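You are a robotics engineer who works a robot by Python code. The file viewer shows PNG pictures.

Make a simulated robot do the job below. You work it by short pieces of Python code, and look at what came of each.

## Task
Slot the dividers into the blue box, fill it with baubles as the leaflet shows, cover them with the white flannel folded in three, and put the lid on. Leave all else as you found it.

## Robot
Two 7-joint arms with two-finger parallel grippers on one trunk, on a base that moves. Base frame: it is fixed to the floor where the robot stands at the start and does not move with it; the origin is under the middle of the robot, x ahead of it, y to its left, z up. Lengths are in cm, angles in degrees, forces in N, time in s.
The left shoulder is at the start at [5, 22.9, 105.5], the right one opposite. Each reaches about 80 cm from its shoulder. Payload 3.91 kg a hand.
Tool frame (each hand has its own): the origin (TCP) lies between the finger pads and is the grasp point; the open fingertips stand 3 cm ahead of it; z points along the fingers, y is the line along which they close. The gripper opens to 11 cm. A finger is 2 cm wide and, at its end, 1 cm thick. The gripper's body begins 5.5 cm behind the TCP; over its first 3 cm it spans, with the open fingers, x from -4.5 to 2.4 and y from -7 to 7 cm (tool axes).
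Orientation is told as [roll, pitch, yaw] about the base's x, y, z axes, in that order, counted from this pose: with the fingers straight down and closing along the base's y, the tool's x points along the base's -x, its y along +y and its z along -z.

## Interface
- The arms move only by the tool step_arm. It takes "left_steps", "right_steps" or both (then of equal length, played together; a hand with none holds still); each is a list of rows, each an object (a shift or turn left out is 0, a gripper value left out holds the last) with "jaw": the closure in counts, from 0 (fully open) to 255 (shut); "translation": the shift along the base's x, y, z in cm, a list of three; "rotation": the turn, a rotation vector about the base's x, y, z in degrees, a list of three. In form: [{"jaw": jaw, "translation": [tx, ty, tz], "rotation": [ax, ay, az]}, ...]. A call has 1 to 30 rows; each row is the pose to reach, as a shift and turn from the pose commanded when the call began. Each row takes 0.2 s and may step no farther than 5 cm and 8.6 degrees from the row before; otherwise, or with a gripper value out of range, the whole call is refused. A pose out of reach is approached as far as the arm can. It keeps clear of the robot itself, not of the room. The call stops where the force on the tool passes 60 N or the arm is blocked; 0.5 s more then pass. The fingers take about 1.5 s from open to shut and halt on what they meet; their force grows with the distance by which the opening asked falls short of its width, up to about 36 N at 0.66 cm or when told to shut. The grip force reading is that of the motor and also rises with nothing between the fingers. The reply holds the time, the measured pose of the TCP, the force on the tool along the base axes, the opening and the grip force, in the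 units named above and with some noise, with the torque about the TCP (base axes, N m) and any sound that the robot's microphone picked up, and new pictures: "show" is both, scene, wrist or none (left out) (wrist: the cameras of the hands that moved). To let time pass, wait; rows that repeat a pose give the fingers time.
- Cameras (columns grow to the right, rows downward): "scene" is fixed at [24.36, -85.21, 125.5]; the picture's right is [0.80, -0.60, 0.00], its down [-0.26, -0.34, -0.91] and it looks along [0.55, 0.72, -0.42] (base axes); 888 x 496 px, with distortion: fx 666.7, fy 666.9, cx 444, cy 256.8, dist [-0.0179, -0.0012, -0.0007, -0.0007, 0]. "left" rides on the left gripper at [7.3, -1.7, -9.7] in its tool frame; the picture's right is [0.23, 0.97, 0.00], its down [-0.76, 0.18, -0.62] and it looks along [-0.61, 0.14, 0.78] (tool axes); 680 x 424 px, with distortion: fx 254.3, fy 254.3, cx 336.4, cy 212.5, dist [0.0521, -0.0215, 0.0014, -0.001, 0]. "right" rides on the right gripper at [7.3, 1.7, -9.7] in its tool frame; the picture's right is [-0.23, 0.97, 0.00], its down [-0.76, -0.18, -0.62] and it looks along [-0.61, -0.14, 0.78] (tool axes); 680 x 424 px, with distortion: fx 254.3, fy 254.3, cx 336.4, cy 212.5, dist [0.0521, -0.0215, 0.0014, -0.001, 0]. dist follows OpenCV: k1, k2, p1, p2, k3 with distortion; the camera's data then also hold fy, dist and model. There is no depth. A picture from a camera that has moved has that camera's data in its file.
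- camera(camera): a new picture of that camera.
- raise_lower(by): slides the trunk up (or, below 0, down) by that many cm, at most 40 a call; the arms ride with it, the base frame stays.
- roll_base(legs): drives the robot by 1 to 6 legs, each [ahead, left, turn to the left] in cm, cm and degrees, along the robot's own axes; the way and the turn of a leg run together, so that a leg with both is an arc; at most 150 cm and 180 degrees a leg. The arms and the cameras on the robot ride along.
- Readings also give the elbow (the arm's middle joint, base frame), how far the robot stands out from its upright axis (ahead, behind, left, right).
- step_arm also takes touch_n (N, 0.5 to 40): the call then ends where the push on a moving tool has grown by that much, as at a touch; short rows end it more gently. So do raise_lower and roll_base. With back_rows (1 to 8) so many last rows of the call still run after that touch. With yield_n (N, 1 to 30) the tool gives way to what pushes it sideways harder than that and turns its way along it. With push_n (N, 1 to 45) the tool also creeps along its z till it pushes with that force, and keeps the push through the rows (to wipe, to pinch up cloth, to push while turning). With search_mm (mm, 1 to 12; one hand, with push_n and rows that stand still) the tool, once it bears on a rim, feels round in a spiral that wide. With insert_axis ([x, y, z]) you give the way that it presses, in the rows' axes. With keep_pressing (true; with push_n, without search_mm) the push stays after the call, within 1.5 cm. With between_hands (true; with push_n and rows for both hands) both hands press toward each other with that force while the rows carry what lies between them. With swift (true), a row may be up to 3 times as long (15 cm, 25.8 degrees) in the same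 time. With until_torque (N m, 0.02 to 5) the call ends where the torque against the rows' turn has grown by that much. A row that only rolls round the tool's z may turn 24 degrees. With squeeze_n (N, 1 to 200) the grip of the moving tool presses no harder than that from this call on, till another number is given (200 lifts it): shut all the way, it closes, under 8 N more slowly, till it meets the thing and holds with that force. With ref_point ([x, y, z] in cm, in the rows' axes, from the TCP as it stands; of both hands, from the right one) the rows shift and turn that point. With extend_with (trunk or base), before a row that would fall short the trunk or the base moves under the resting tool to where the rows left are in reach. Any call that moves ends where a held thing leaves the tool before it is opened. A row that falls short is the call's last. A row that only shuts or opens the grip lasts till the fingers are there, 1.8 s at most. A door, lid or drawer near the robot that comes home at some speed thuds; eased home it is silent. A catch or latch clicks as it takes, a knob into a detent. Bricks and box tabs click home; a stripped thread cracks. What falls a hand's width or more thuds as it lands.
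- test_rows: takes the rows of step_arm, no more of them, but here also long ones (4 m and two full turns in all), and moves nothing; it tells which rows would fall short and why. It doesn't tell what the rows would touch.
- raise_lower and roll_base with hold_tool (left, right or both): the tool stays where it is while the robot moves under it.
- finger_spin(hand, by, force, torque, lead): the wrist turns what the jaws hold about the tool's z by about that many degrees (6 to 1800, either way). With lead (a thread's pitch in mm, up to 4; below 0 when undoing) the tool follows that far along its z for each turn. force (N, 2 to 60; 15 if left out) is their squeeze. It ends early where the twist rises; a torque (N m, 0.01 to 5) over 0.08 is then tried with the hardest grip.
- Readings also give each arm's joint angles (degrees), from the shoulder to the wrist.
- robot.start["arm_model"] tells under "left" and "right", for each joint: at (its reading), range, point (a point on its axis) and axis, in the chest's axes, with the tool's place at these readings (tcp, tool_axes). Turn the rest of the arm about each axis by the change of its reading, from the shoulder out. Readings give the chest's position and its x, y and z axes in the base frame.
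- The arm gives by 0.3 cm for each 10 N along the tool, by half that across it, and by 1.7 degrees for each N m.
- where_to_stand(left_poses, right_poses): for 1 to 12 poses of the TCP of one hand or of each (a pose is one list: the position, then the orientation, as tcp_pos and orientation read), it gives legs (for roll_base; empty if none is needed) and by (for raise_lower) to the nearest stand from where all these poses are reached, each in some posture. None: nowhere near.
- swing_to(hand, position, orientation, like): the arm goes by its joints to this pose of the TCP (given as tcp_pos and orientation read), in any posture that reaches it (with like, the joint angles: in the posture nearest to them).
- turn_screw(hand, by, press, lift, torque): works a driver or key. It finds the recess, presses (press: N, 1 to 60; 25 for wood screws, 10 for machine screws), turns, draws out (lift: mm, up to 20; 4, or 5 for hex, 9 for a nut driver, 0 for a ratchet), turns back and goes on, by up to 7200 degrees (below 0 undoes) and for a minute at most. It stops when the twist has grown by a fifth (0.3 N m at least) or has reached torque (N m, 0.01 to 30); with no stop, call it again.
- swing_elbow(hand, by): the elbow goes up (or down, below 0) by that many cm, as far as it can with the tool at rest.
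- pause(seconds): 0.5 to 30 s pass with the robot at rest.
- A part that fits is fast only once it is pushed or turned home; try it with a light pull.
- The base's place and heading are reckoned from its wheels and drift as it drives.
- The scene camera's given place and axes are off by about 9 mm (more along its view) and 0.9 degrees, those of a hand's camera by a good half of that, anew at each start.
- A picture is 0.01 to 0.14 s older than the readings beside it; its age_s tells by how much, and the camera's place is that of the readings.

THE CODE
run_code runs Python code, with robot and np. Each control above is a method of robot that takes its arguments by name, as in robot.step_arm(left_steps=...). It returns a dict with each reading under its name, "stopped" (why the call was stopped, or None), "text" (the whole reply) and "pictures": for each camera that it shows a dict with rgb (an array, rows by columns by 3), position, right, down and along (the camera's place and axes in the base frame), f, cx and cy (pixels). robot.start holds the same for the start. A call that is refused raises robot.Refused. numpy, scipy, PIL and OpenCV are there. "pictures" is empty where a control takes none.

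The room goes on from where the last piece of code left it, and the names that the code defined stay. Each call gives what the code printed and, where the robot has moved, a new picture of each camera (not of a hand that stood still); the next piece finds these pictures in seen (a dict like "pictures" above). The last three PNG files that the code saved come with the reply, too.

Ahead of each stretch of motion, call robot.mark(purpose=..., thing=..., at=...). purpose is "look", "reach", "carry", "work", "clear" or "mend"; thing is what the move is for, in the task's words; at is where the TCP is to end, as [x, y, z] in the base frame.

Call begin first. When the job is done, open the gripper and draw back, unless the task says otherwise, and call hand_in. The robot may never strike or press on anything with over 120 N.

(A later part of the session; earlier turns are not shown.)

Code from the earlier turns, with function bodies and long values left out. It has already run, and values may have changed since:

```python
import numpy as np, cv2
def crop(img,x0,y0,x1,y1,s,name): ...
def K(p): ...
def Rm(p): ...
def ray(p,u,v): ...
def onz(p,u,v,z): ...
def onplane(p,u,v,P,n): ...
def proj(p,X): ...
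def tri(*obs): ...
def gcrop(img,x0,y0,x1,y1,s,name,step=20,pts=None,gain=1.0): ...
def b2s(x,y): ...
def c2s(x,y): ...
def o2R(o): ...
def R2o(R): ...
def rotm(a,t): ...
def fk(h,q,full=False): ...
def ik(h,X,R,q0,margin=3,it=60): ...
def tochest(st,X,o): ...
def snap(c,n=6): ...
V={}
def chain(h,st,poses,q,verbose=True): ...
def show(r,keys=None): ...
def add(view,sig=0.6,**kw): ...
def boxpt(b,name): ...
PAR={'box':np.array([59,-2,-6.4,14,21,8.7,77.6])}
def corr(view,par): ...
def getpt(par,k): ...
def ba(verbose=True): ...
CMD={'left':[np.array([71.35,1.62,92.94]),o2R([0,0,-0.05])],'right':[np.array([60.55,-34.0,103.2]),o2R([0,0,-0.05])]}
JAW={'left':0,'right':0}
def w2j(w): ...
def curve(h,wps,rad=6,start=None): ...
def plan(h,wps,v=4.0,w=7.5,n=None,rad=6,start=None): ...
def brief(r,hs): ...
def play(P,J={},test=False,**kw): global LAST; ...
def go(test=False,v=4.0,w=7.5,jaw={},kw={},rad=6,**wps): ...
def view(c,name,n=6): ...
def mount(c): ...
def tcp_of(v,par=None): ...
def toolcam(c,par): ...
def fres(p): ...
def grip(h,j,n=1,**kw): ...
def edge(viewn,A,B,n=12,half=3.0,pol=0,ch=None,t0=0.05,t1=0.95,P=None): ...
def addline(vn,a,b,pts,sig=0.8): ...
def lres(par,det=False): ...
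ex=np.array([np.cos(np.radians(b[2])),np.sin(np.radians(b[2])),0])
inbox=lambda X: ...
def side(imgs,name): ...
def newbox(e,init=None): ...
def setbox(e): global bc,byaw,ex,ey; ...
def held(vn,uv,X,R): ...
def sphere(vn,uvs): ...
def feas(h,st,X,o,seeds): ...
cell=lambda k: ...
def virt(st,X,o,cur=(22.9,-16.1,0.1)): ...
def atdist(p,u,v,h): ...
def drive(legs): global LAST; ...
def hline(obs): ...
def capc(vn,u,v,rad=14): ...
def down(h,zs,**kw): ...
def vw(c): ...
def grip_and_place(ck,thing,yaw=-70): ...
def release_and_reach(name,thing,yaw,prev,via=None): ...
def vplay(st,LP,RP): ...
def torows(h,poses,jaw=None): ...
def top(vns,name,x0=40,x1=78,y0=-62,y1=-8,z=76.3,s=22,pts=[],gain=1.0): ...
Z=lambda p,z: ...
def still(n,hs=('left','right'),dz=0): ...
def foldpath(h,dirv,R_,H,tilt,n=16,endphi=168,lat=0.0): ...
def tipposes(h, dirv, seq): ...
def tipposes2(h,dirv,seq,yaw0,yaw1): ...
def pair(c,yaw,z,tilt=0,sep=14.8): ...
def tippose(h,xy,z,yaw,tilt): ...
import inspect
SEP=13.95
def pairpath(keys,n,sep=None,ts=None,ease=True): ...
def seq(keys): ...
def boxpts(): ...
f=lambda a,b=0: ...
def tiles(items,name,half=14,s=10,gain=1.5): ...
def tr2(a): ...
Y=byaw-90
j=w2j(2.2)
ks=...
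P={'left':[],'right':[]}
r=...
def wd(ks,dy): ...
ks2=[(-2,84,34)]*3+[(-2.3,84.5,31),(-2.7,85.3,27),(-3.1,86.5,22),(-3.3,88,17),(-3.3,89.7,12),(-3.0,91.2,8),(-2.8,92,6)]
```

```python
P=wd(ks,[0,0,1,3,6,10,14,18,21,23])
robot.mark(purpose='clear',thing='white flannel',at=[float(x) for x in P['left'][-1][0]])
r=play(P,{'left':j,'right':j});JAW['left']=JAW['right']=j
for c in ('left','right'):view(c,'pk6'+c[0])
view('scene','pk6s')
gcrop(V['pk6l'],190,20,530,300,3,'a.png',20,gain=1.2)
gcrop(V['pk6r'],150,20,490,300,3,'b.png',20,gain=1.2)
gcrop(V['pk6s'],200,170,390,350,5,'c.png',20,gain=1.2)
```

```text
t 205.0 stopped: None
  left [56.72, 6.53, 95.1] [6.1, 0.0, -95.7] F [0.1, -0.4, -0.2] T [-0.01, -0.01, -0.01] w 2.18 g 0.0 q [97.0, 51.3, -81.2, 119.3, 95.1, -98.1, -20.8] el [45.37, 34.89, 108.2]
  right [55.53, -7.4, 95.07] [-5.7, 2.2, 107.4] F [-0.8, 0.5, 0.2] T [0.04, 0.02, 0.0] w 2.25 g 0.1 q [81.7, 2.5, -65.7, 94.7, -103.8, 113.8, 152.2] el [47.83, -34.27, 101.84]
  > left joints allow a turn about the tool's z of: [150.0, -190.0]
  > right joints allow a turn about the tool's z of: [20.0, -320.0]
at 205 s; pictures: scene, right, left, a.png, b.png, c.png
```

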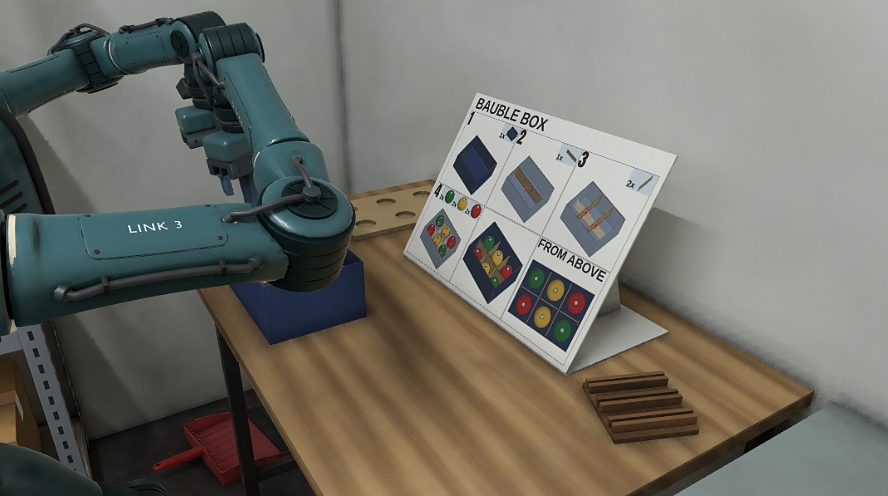

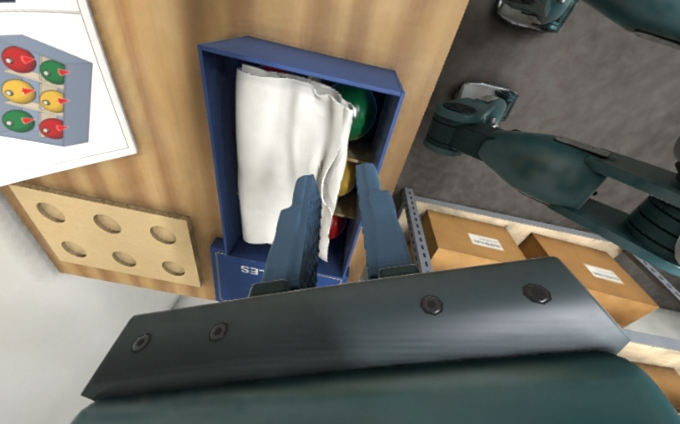

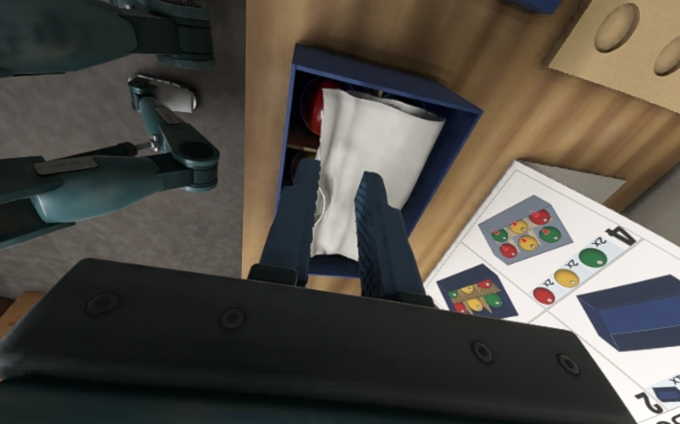

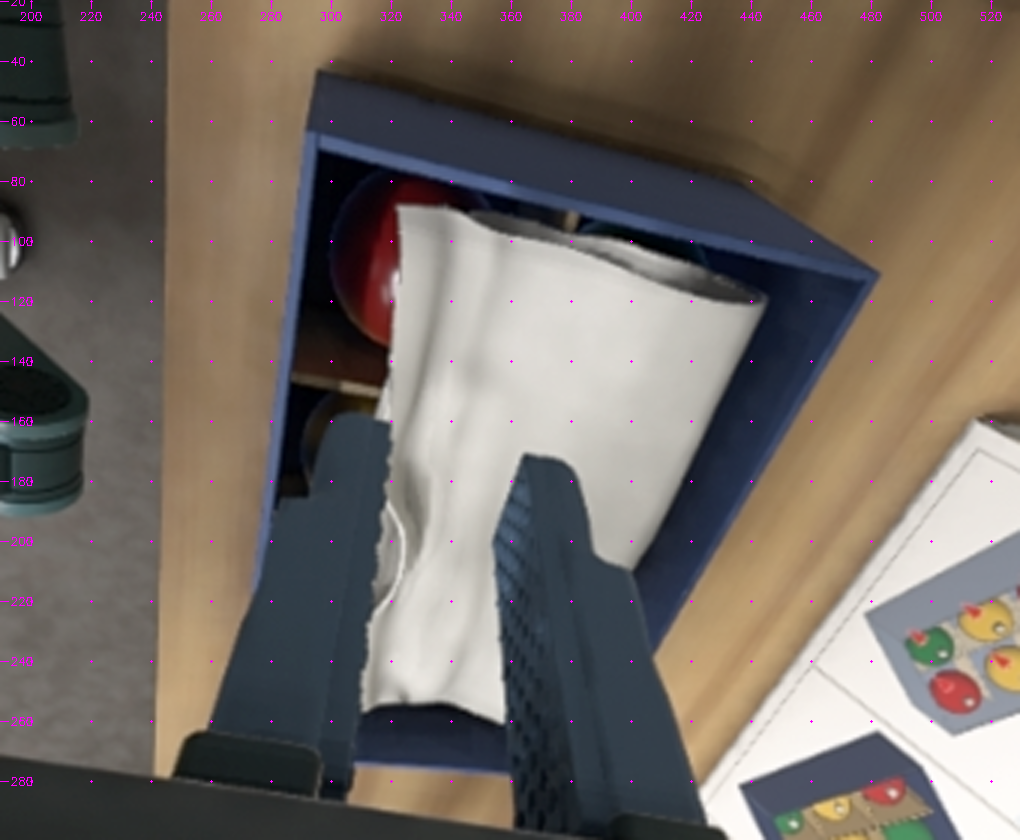

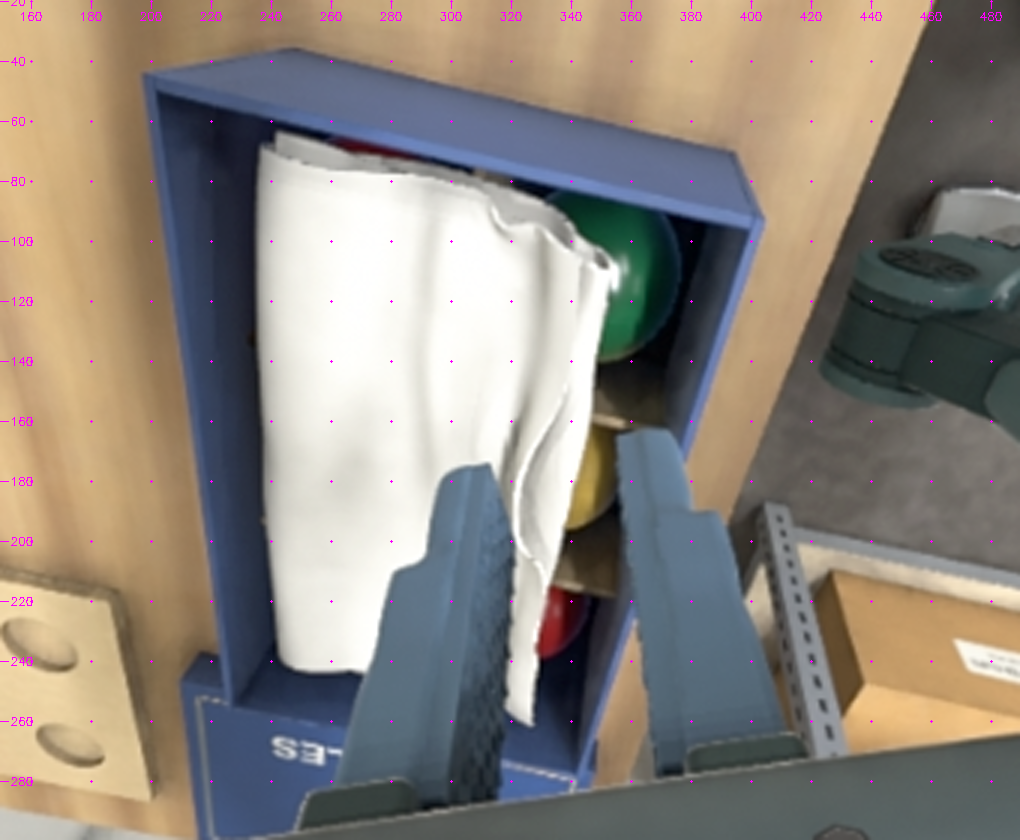

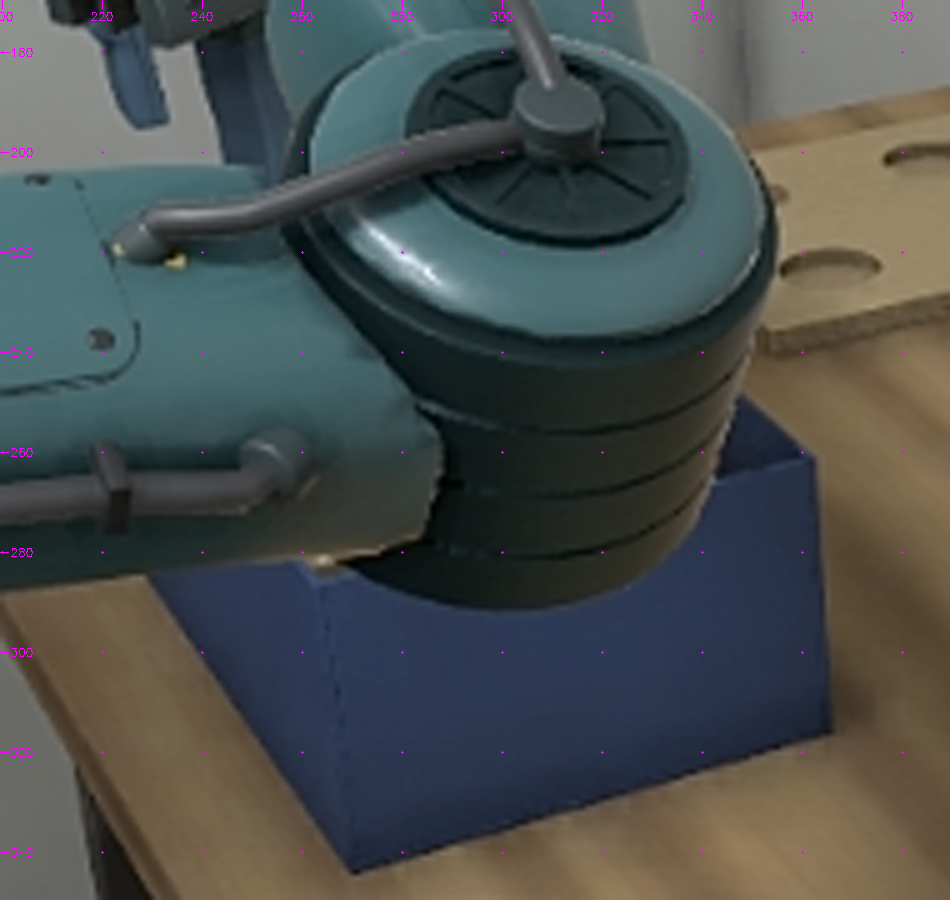

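```python
cr=corr('pk6r',PAR);cl=corr('pk6l',PAR)
for nm,a,b in (('near-left hem corner',(322.5,88),(327.5,261)),('near-right',(311,256),(354,109)),('far-left',(444,120),(244,240)),('hem curl',(325,203),(323,182)),('hem right end',(326,251),(333,95))):
    p,e=tri((cl,*a),(cr,*b));print(nm,inbox(p),e)
for z in (82.3,83,83.7):
    print(z,'near edge (right cam)',[inbox(onz(cr,u,v,z))[:2].tolist() for u,v in ((352,120),(346,155),(340,185),(333,210))])
    print(z,'far edge (right cam)',[inbox(onz(cr,u,v,z))[:2].tolist() for u,v in ((236,72),(235.5,130),(238,190),(242,235))])
    print(z,'far edge (left cam)',[inbox(onz(cl,u,v,z))[:2].tolist() for u,v in ((444,121),(424,165),(403,207))])
top(['pk6l','pk6r'],'c.png',48,73,-15,13,83,20,1.2) if False else None
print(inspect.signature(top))
```

```text
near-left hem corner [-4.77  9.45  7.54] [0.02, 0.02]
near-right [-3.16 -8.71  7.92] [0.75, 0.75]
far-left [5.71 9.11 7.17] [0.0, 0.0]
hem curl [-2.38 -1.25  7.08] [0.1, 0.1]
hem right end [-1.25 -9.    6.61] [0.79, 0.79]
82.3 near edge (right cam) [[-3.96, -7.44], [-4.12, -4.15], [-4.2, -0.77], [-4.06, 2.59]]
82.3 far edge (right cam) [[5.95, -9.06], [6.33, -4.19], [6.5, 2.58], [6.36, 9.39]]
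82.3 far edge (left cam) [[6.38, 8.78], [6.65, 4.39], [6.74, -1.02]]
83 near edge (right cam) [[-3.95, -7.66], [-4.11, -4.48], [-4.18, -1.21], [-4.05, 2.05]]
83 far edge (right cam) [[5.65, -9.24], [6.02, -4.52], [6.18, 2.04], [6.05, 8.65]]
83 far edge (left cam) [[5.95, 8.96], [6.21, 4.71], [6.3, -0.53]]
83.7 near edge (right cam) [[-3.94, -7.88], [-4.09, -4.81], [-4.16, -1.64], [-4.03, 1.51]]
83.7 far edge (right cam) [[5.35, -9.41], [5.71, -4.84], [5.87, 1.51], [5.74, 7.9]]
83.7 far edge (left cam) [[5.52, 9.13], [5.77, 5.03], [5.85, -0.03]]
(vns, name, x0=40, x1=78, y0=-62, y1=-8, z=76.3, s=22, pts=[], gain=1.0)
at 205 s; pictures: none, as the robot has not moved
```

```python
c4l=corr('pk4l',PAR);c4r=corr('pk4r',PAR)
for nm,cam,uv in (('L div near',c4l,(245,124)),('L div',c4l,(305,135)),('R div',c4l,(240,182.5)),('R div',c4l,(297,191)),('R div r',c4r,(350,142.5)),('R div r',c4r,(425,120)),('L div r',c4r,(375,192)),('L div r',c4r,(430,179))):
    print(nm,inbox(onz(cam,*uv,81.8)))
Xn=Z(f(-2.4),89.5);Rn=o2R([0,0,byaw])
def lookR(xy,z,yaw,lean):
    Rh=o2R([0,0,yaw]);Rh=Rh@rotm([0,1,0],np.radians(-lean));return Z(xy,z),Rh
Xp,Rp_=lookR(f(1.5,-24),101,100,15);print(Xp,Rp_[:,2],R2o(Rp_))
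r=go(test=True,left=[(Z(f(-2.8,2),94),o2R([0,0,-35])),(Xn,Rn)],right=[(Xp,Rp_)])
```

```text
L div near [-4.58  3.59  5.67]
L div [1.31 3.66 5.67]
R div [-5.38 -3.43  5.67]
R div [ 1.14 -3.32  5.67]
R div r [ 3.11 -3.36  5.67]
R div r [-4.59 -3.6   5.67]
L div r [1.67 3.56 5.67]
L div r [-4.79  3.5   5.67]
[ 59.40040188 -24.9751559  101.        ] [-0.04494346  0.254887   -0.96592583] [  0. -15. 100.]
every row is in reach
at 205 s; pictures: scene
```

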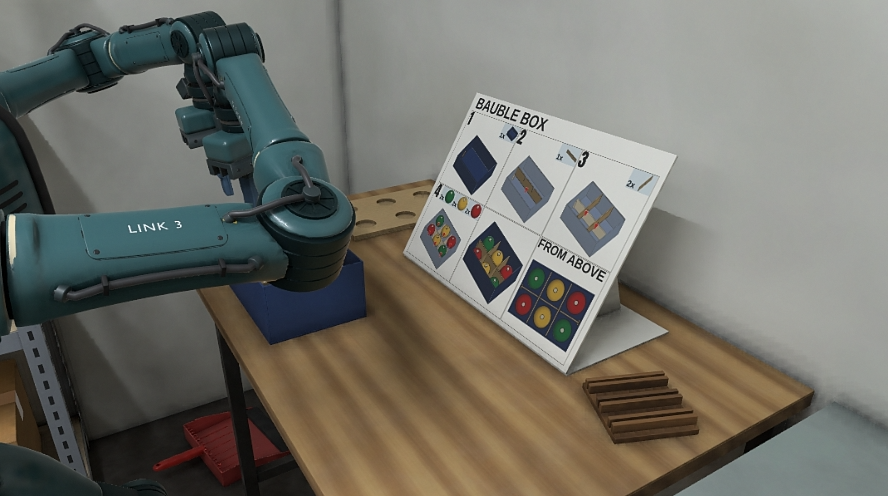

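```python
Xn=Z(f(-2.3,0.05),88.6)
robot.mark(purpose='reach',thing='white flannel',at=[float(x) for x in Xn])
r=go(left=[(Z(f(-2.8,1.5),94),o2R([0,0,-25])),(Xn,Rn)],right=[(Xp,Rp_)],jaw={'left':w2j(6.1),'right':0});JAW['left']=w2j(6.1);JAW['right']=0
for c in ('left','right'):view(c,'pk7'+c[0])
view('scene','pk7s')
gcrop(V['pk7l'],170,20,530,300,3,'a.png',20,gain=1.2)
gcrop(V['pk7r'],170,60,490,300,3,'b.png',20,gain=1.2)
gcrop(V['pk7s'],200,170,390,350,5,'c.png',20,gain=1.2)
```

```text
t 208.4 stopped: None
  left [57.86, -0.79, 88.62] [0.1, 0.1, -5.8] F [-1.3, 0.0, 0.4] T [0.01, 0.0, 0.02] w 6.11 g 0.1 q [92.8, 36.7, -88.9, 108.9, 93.1, -92.0, 73.0] el [50.22, 28.33, 106.45]
  right [59.67, -24.88, 100.91] [-0.1, -14.7, 100.0] F [-0.1, 0.0, -0.1] T [-0.03, -0.01, 0.0] w 10.99 g 0.0 q [92.8, 34.4, -68.3, 91.7, -75.6, 102.8, 135.3] el [41.78, -49.88, 107.43]
  > left joints allow a turn about the tool's z of: [240.0, -100.0]
  > right joints allow a turn about the tool's z of: [40.0, -310.0]
at 208 s; pictures: scene, right, left, a.png, b.png, c.png
```

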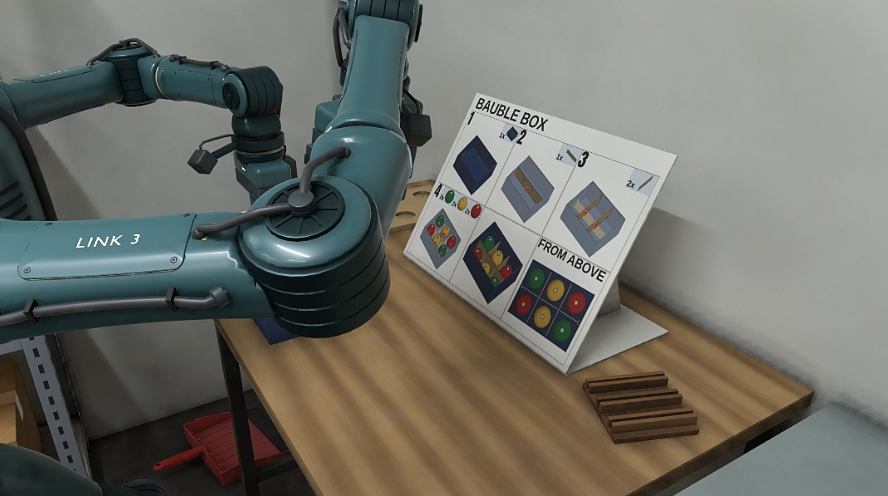

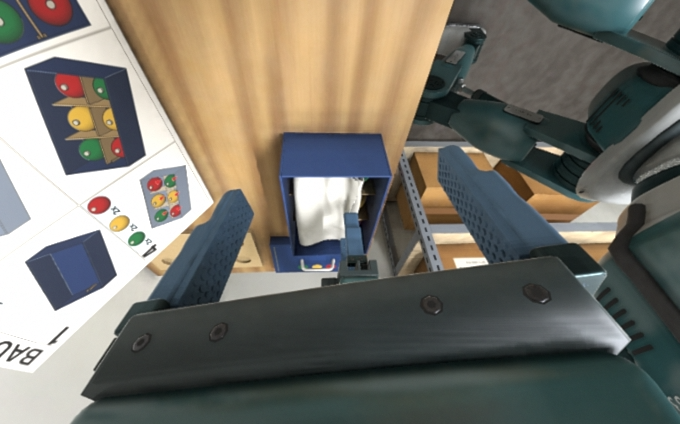

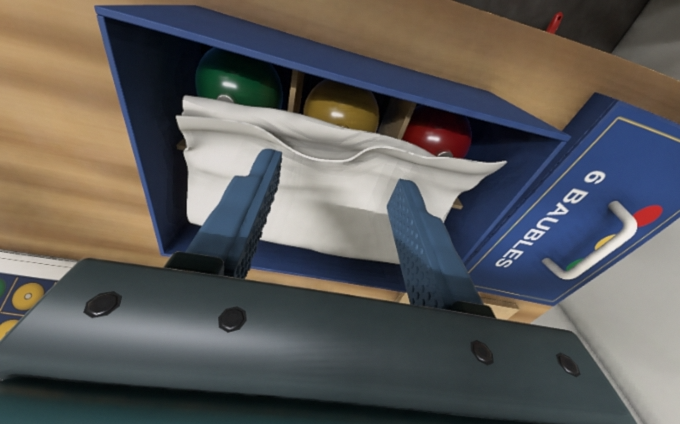

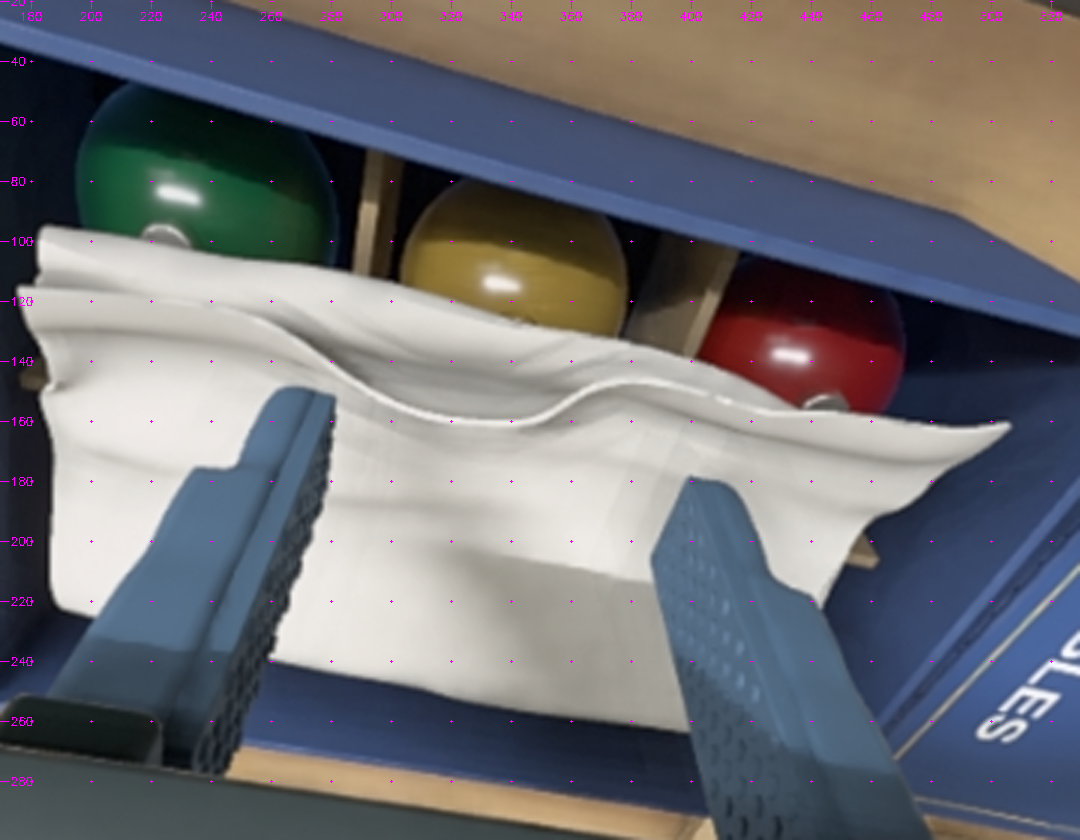

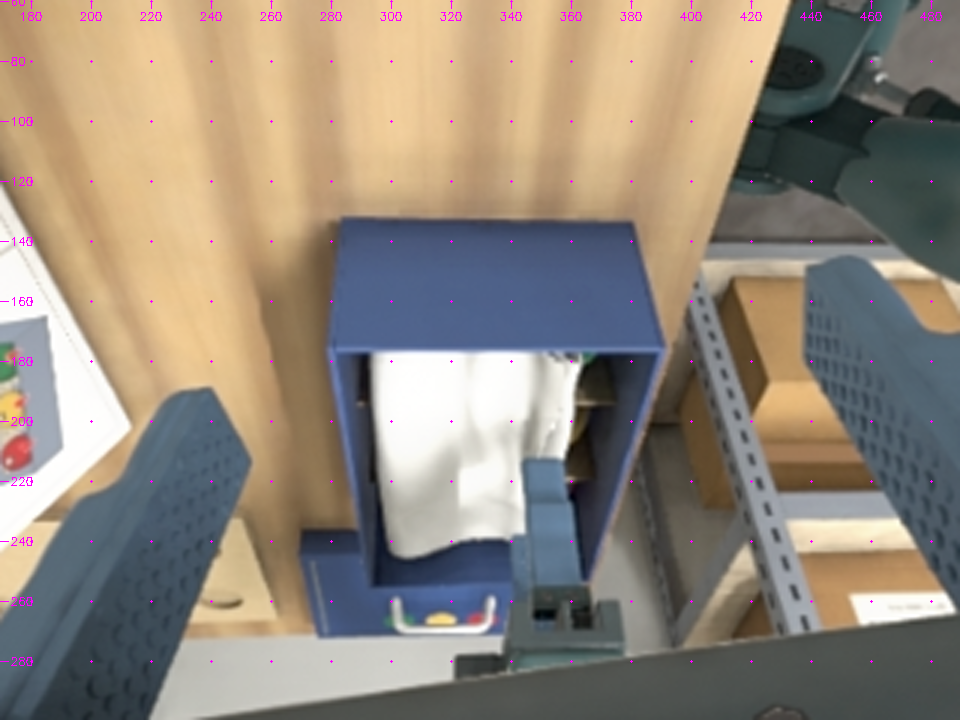

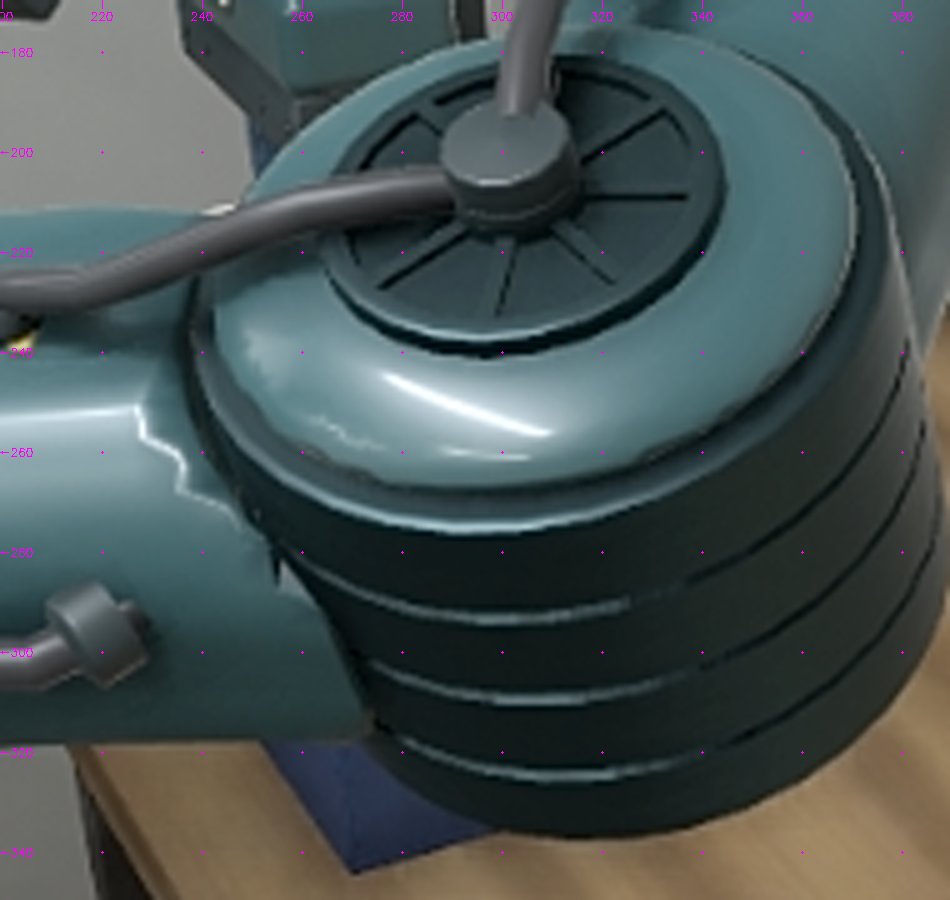

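```python
robot.mark(purpose='work',thing='white flannel',at=[float(x) for x in Z(f(-3.5,0.05),85.0)])
r=down('left',[87.4,86.4,85.8,85.45,85.2,85.05,84.9,84.8],touch_n=1.5)
print(r['left_ft_force'],r.get('left_mean force'))
for c in ('left','right'):view(c,'pk8'+c[0])
gcrop(V['pk8l'],150,20,550,300,2.5,'a.png',20,gain=1.2)
gcrop(V['pk8r'],260,120,420,280,5,'b.png',20,gain=1.2)
```

```text
t 211.2 stopped: stopped in row 8 (left hand): the force on the tool changed by as much as was asked; the commanded pose now lies on the row's line, as far along as the tool got
  left [57.92, -0.65, 84.98] [0.0, 0.0, -5.8] F [-0.7, 0.7, 1.7] T [-0.03, -0.01, 0.0] w 6.11 g 0.1 q [88.8, 37.0, -91.0, 109.2, 88.6, -88.7, 73.0] el [50.03, 28.22, 104.7]
  > left joints allow a turn about the tool's z of: [240.0, -100.0]
  > stopped in row 8 (left hand): the force on the tool changed by as much as was asked; the commanded pose now lies on the row's line, as far along as the tool got
  (resynced left )
[-0.7, 0.7, 1.7] None
at 211 s; pictures: scene, left, a.png, b.png
```

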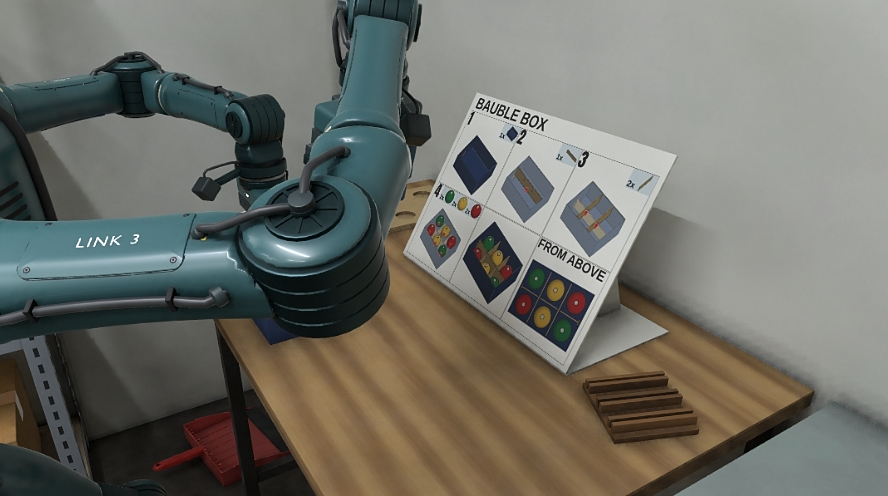

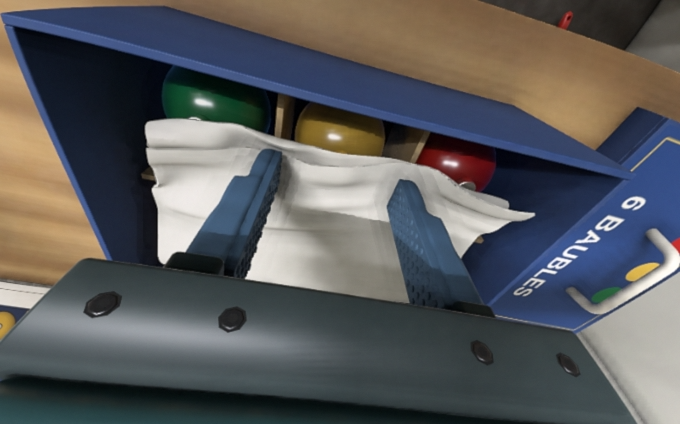

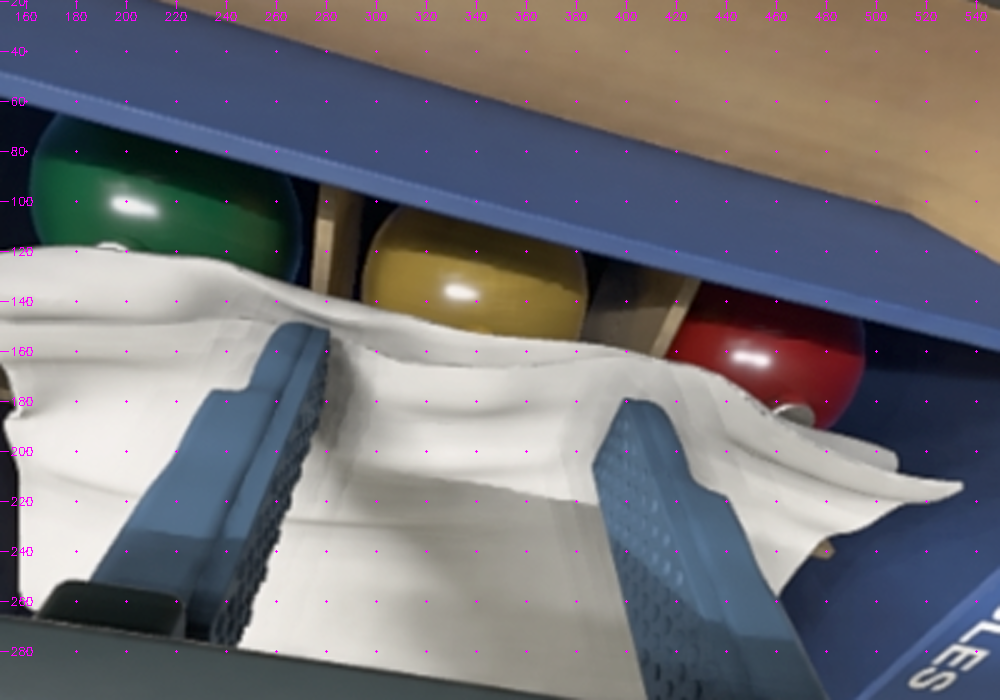

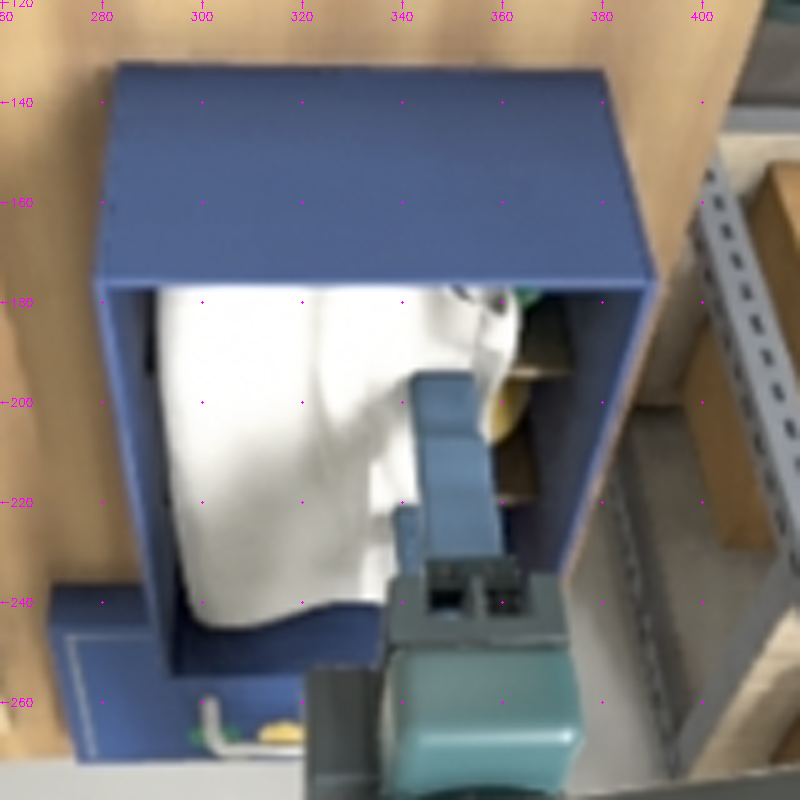

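```python
X0,Rc=CMD['left'][0].copy(),CMD['left'][1].copy()
r=play({'left':[(X0-ex*s,Rc) for s in (0.25,0.55,0.85,1.12,1.3)]})
for c in ('left','right'):view(c,'pk9'+c[0])
gcrop(V['pk9l'],150,20,550,300,2.5,'a.png',20,gain=1.2)
gcrop(V['pk9r'],260,120,420,280,5,'b.png',20,gain=1.2)
```

```text
t 212.7 stopped: None
  left [56.61, -0.4, 85.07] [0.0, 0.0, -5.8] F [0.2, 0.2, 0.1] T [-0.01, 0.02, 0.0] w 6.11 g 0.1 q [88.7, 37.9, -90.9, 112.3, 88.4, -88.9, 75.1] el [49.91, 28.89, 104.56]
  > left joints allow a turn about the tool's z of: [240.0, -90.0]
at 213 s; pictures: scene, left, a.png, b.png
```

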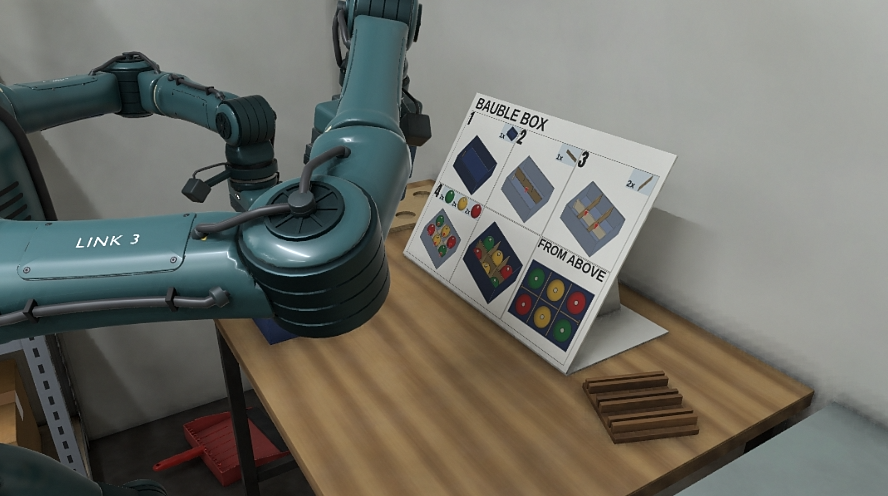

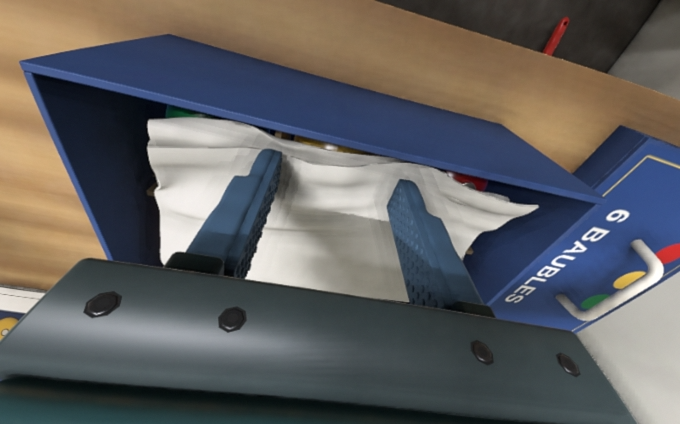

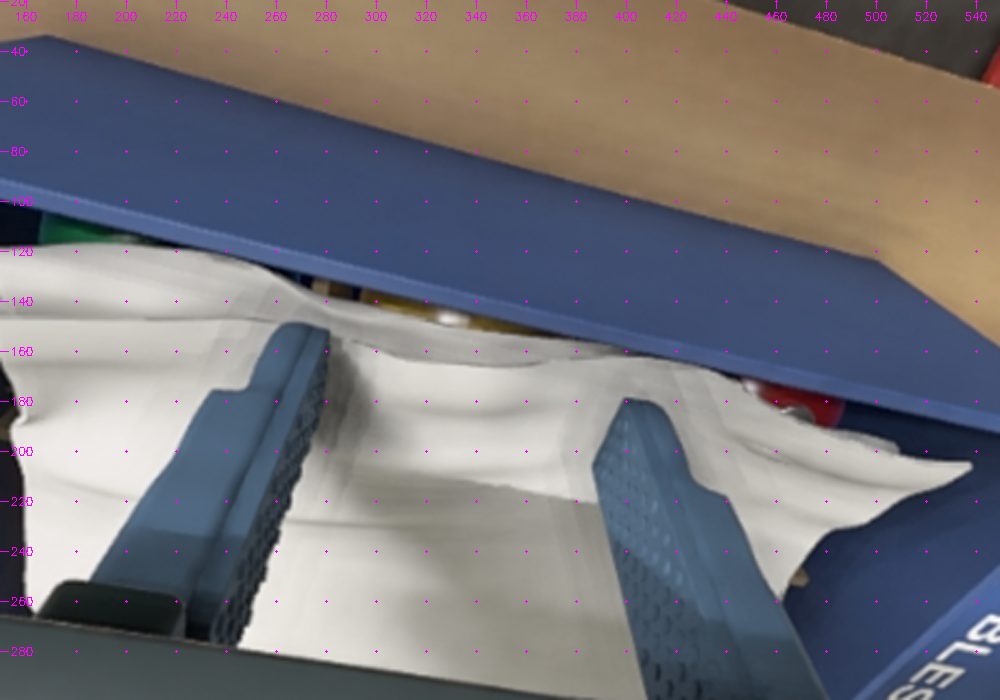

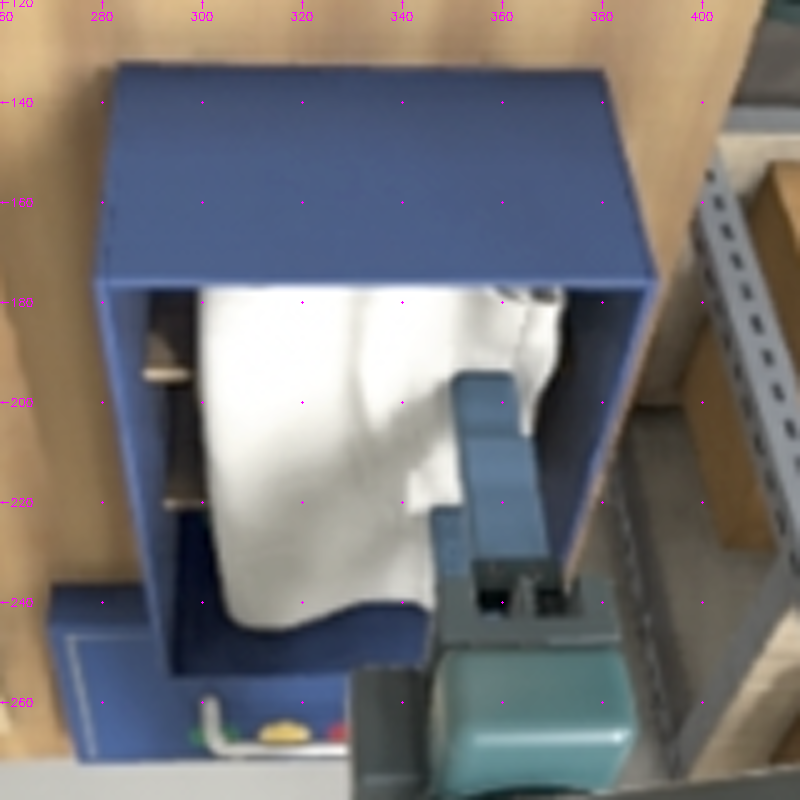

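```python
X0=CMD['left'][0].copy();Xw=np.array([62.5,8.0,98.0])
robot.mark(purpose='reach',thing='lid',at=[float(x) for x in Xw])
r=go(left=[(X0+[0,0,6.5],None,3),(Xw,o2R([0,0,-7]))],v=3.5,jaw={'left':lambda n:[None]*3+[w2j(5)]*(n-3)});JAW['left']=w2j(5)
for c in ('left','right'):view(c,'pk10'+c[0])
gcrop(V['pk10l'],120,20,400,280,3.5,'a.png',20,gain=1.2)
gcrop(V['pk10r'],260,120,420,280,5,'b.png',20,gain=1.2)
gcrop(V['pk10l'],380,40,620,280,4,'c.png',20,gain=1.2)
```

```text
t 214.6 stopped: None
  left [62.25, 8.01, 98.08] [-0.1, -0.2, -7.1] F [0.2, 0.0, -0.6] T [0.01, 0.0, 0.0] w 4.98 g 0.0 q [101.1, 46.6, -82.9, 100.4, 100.4, -103.2, 55.0] el [46.72, 32.8, 109.5]
  > left joints allow a turn about the tool's z of: [220.0, -120.0]
at 215 s; pictures: scene, left, a.png, b.png, c.png
```

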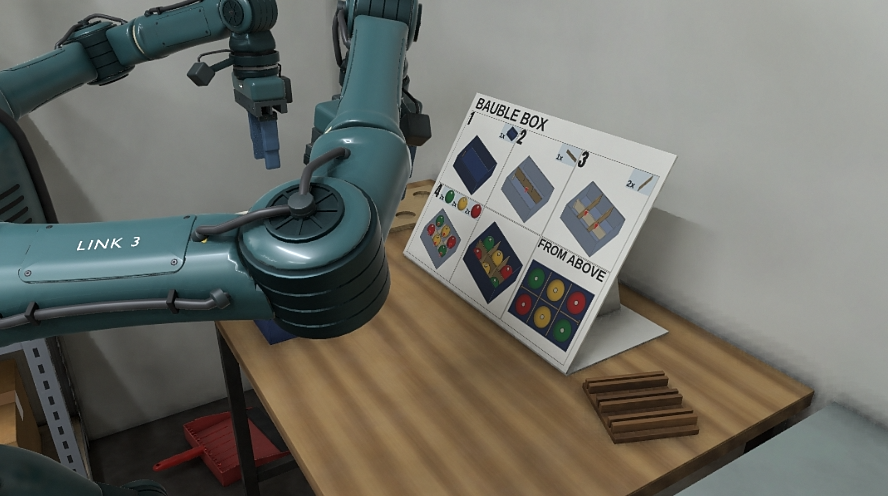

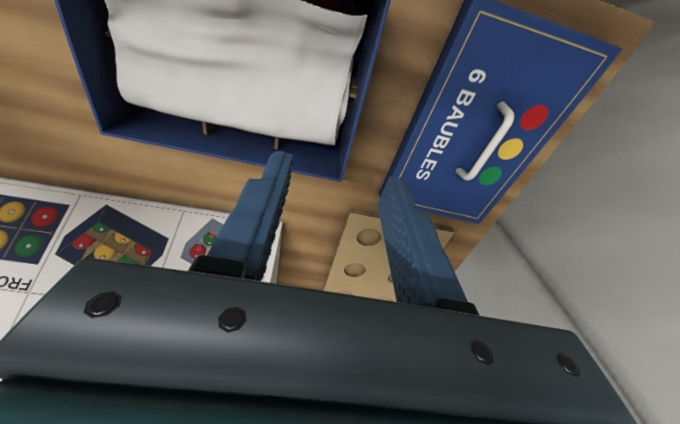

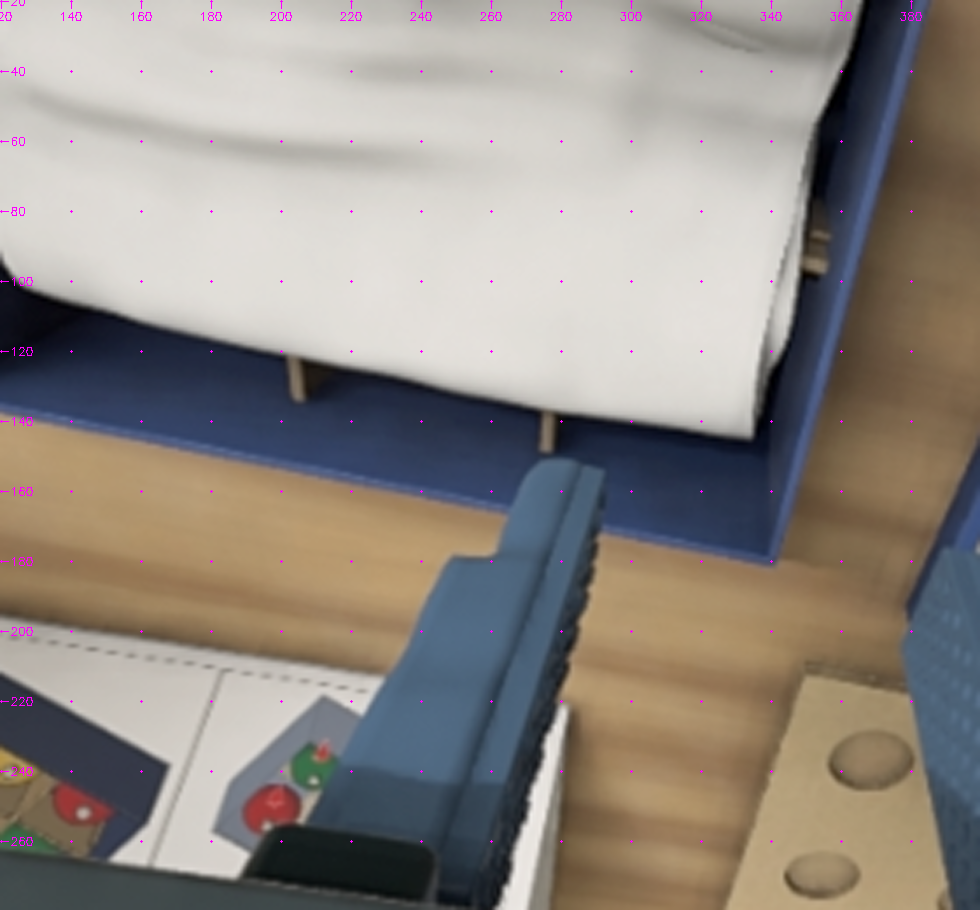

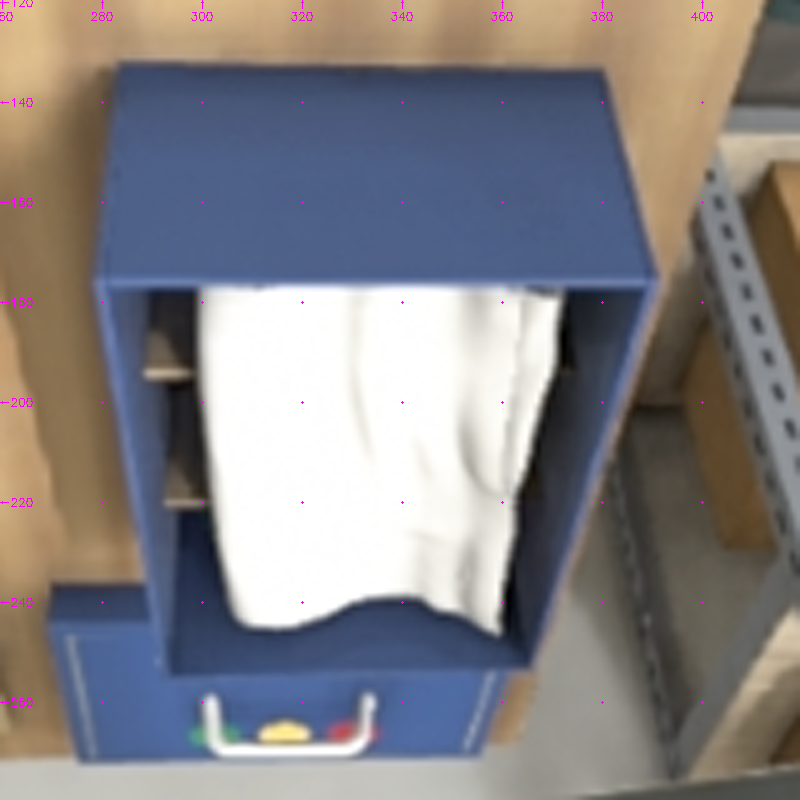

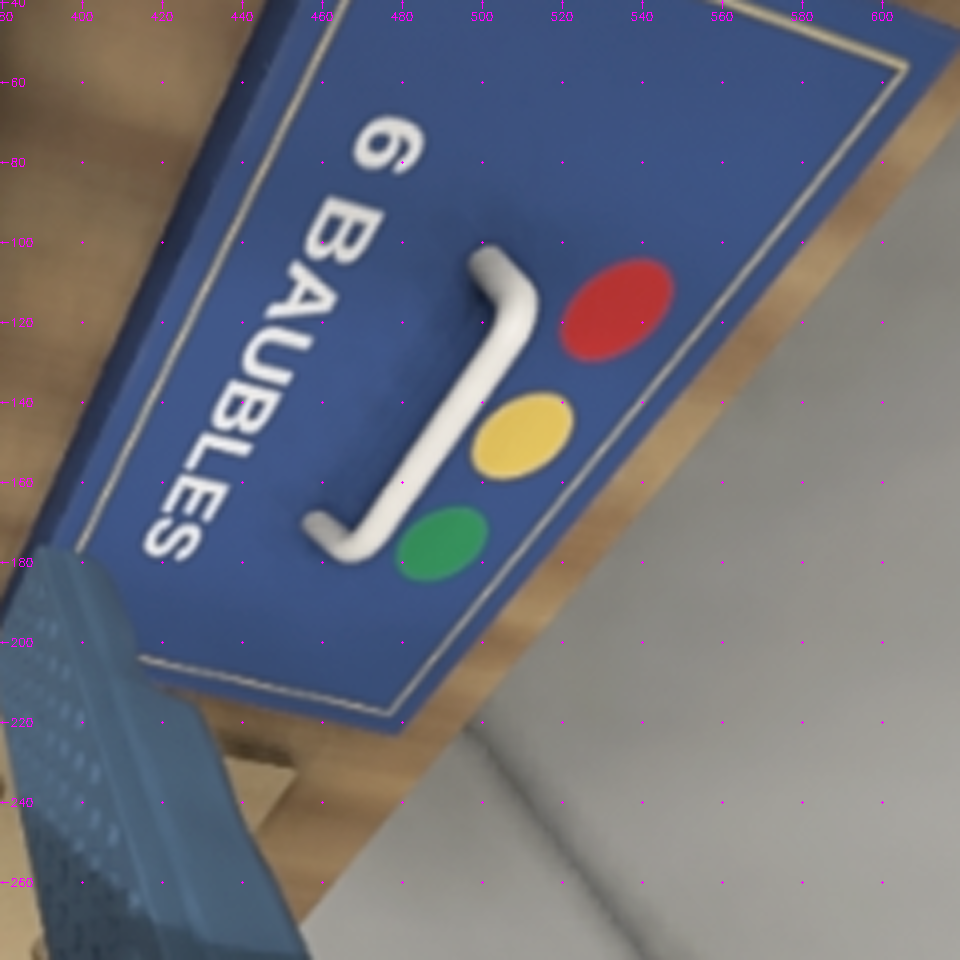

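```python
cr=corr('pk10r',PAR);cl=corr('pk10l',PAR)
for nm,a,b in (('near-left hem corner',(367,14),(360,246.5)),('far-left',(335,144.5),(308,244))):
    p,e=tri((cl,*a),(cr,*b));print(nm,inbox(p),e)
print('near',[inbox(onz(cr,u,v,82.8))[:2].tolist() for u,v in ((372.5,180),(370,195),(365,212),(361,232))])
print('far',[inbox(onz(cr,u,v,83.3))[:2].tolist() for u,v in ((299,180),(300,200),(302,220),(305,238))],[inbox(onz(cl,u,v,83.6))[:2].tolist() for u,v in ((126,101),(200,120),(280,137),(334,144))])
# lid corner predictions
lc=np.array([65.2,24.5,78.42]);la=np.radians(-7.9);lx=np.array([np.cos(la),np.sin(la),0]);ly=np.array([-lx[1],lx[0],0])
it=[]
for vn in ('pk10l','pk7l','pk10r'):
    cam=corr(vn,PAR)
    for k,(sa,sb) in dict(NR=(-1,-1),NL=(-1,1),FL=(1,1),FR=(1,-1)).items():
        for suf,(a,b,dz) in dict(l=(10.24,6.66,0),t=(11.1,7.5,0),b=(11.1,7.5,-2.3)).items():
            u,v=proj(cam,lc+lx*a*sa+ly*b*sb+[0,0,dz])[0]
            if (vn,k+suf) in [('pk10l',x) for x in ('NRl','NLl','NLt','FLl','FLt')]+[('pk7l',x) for x in ('NRl','NRt','NRb','FLl','FLt','FRl')]+[('pk10r',x) for x in ('FRl','FRt','FRb','FLt','NLt')]: it.append((vn,u,v,k+suf))
tiles(it,'a.png',gain=1.6)
```

```text
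near-left hem corner [-5.86  9.58  7.99] [0.07, 0.07]
far-left [4.28 9.46 7.31] [0.12, 0.12]
near [[-5.6, -7.55], [-5.79, -4.24], [-5.66, 0.14], [-5.84, 6.4]]
far [[4.92, -8.06], [5.01, -3.73], [4.96, 1.53], [4.68, 7.36]] [[4.57, -9.0], [4.83, -3.01], [4.78, 4.18], [4.31, 9.36]]
at 215 s; pictures: a.png
```

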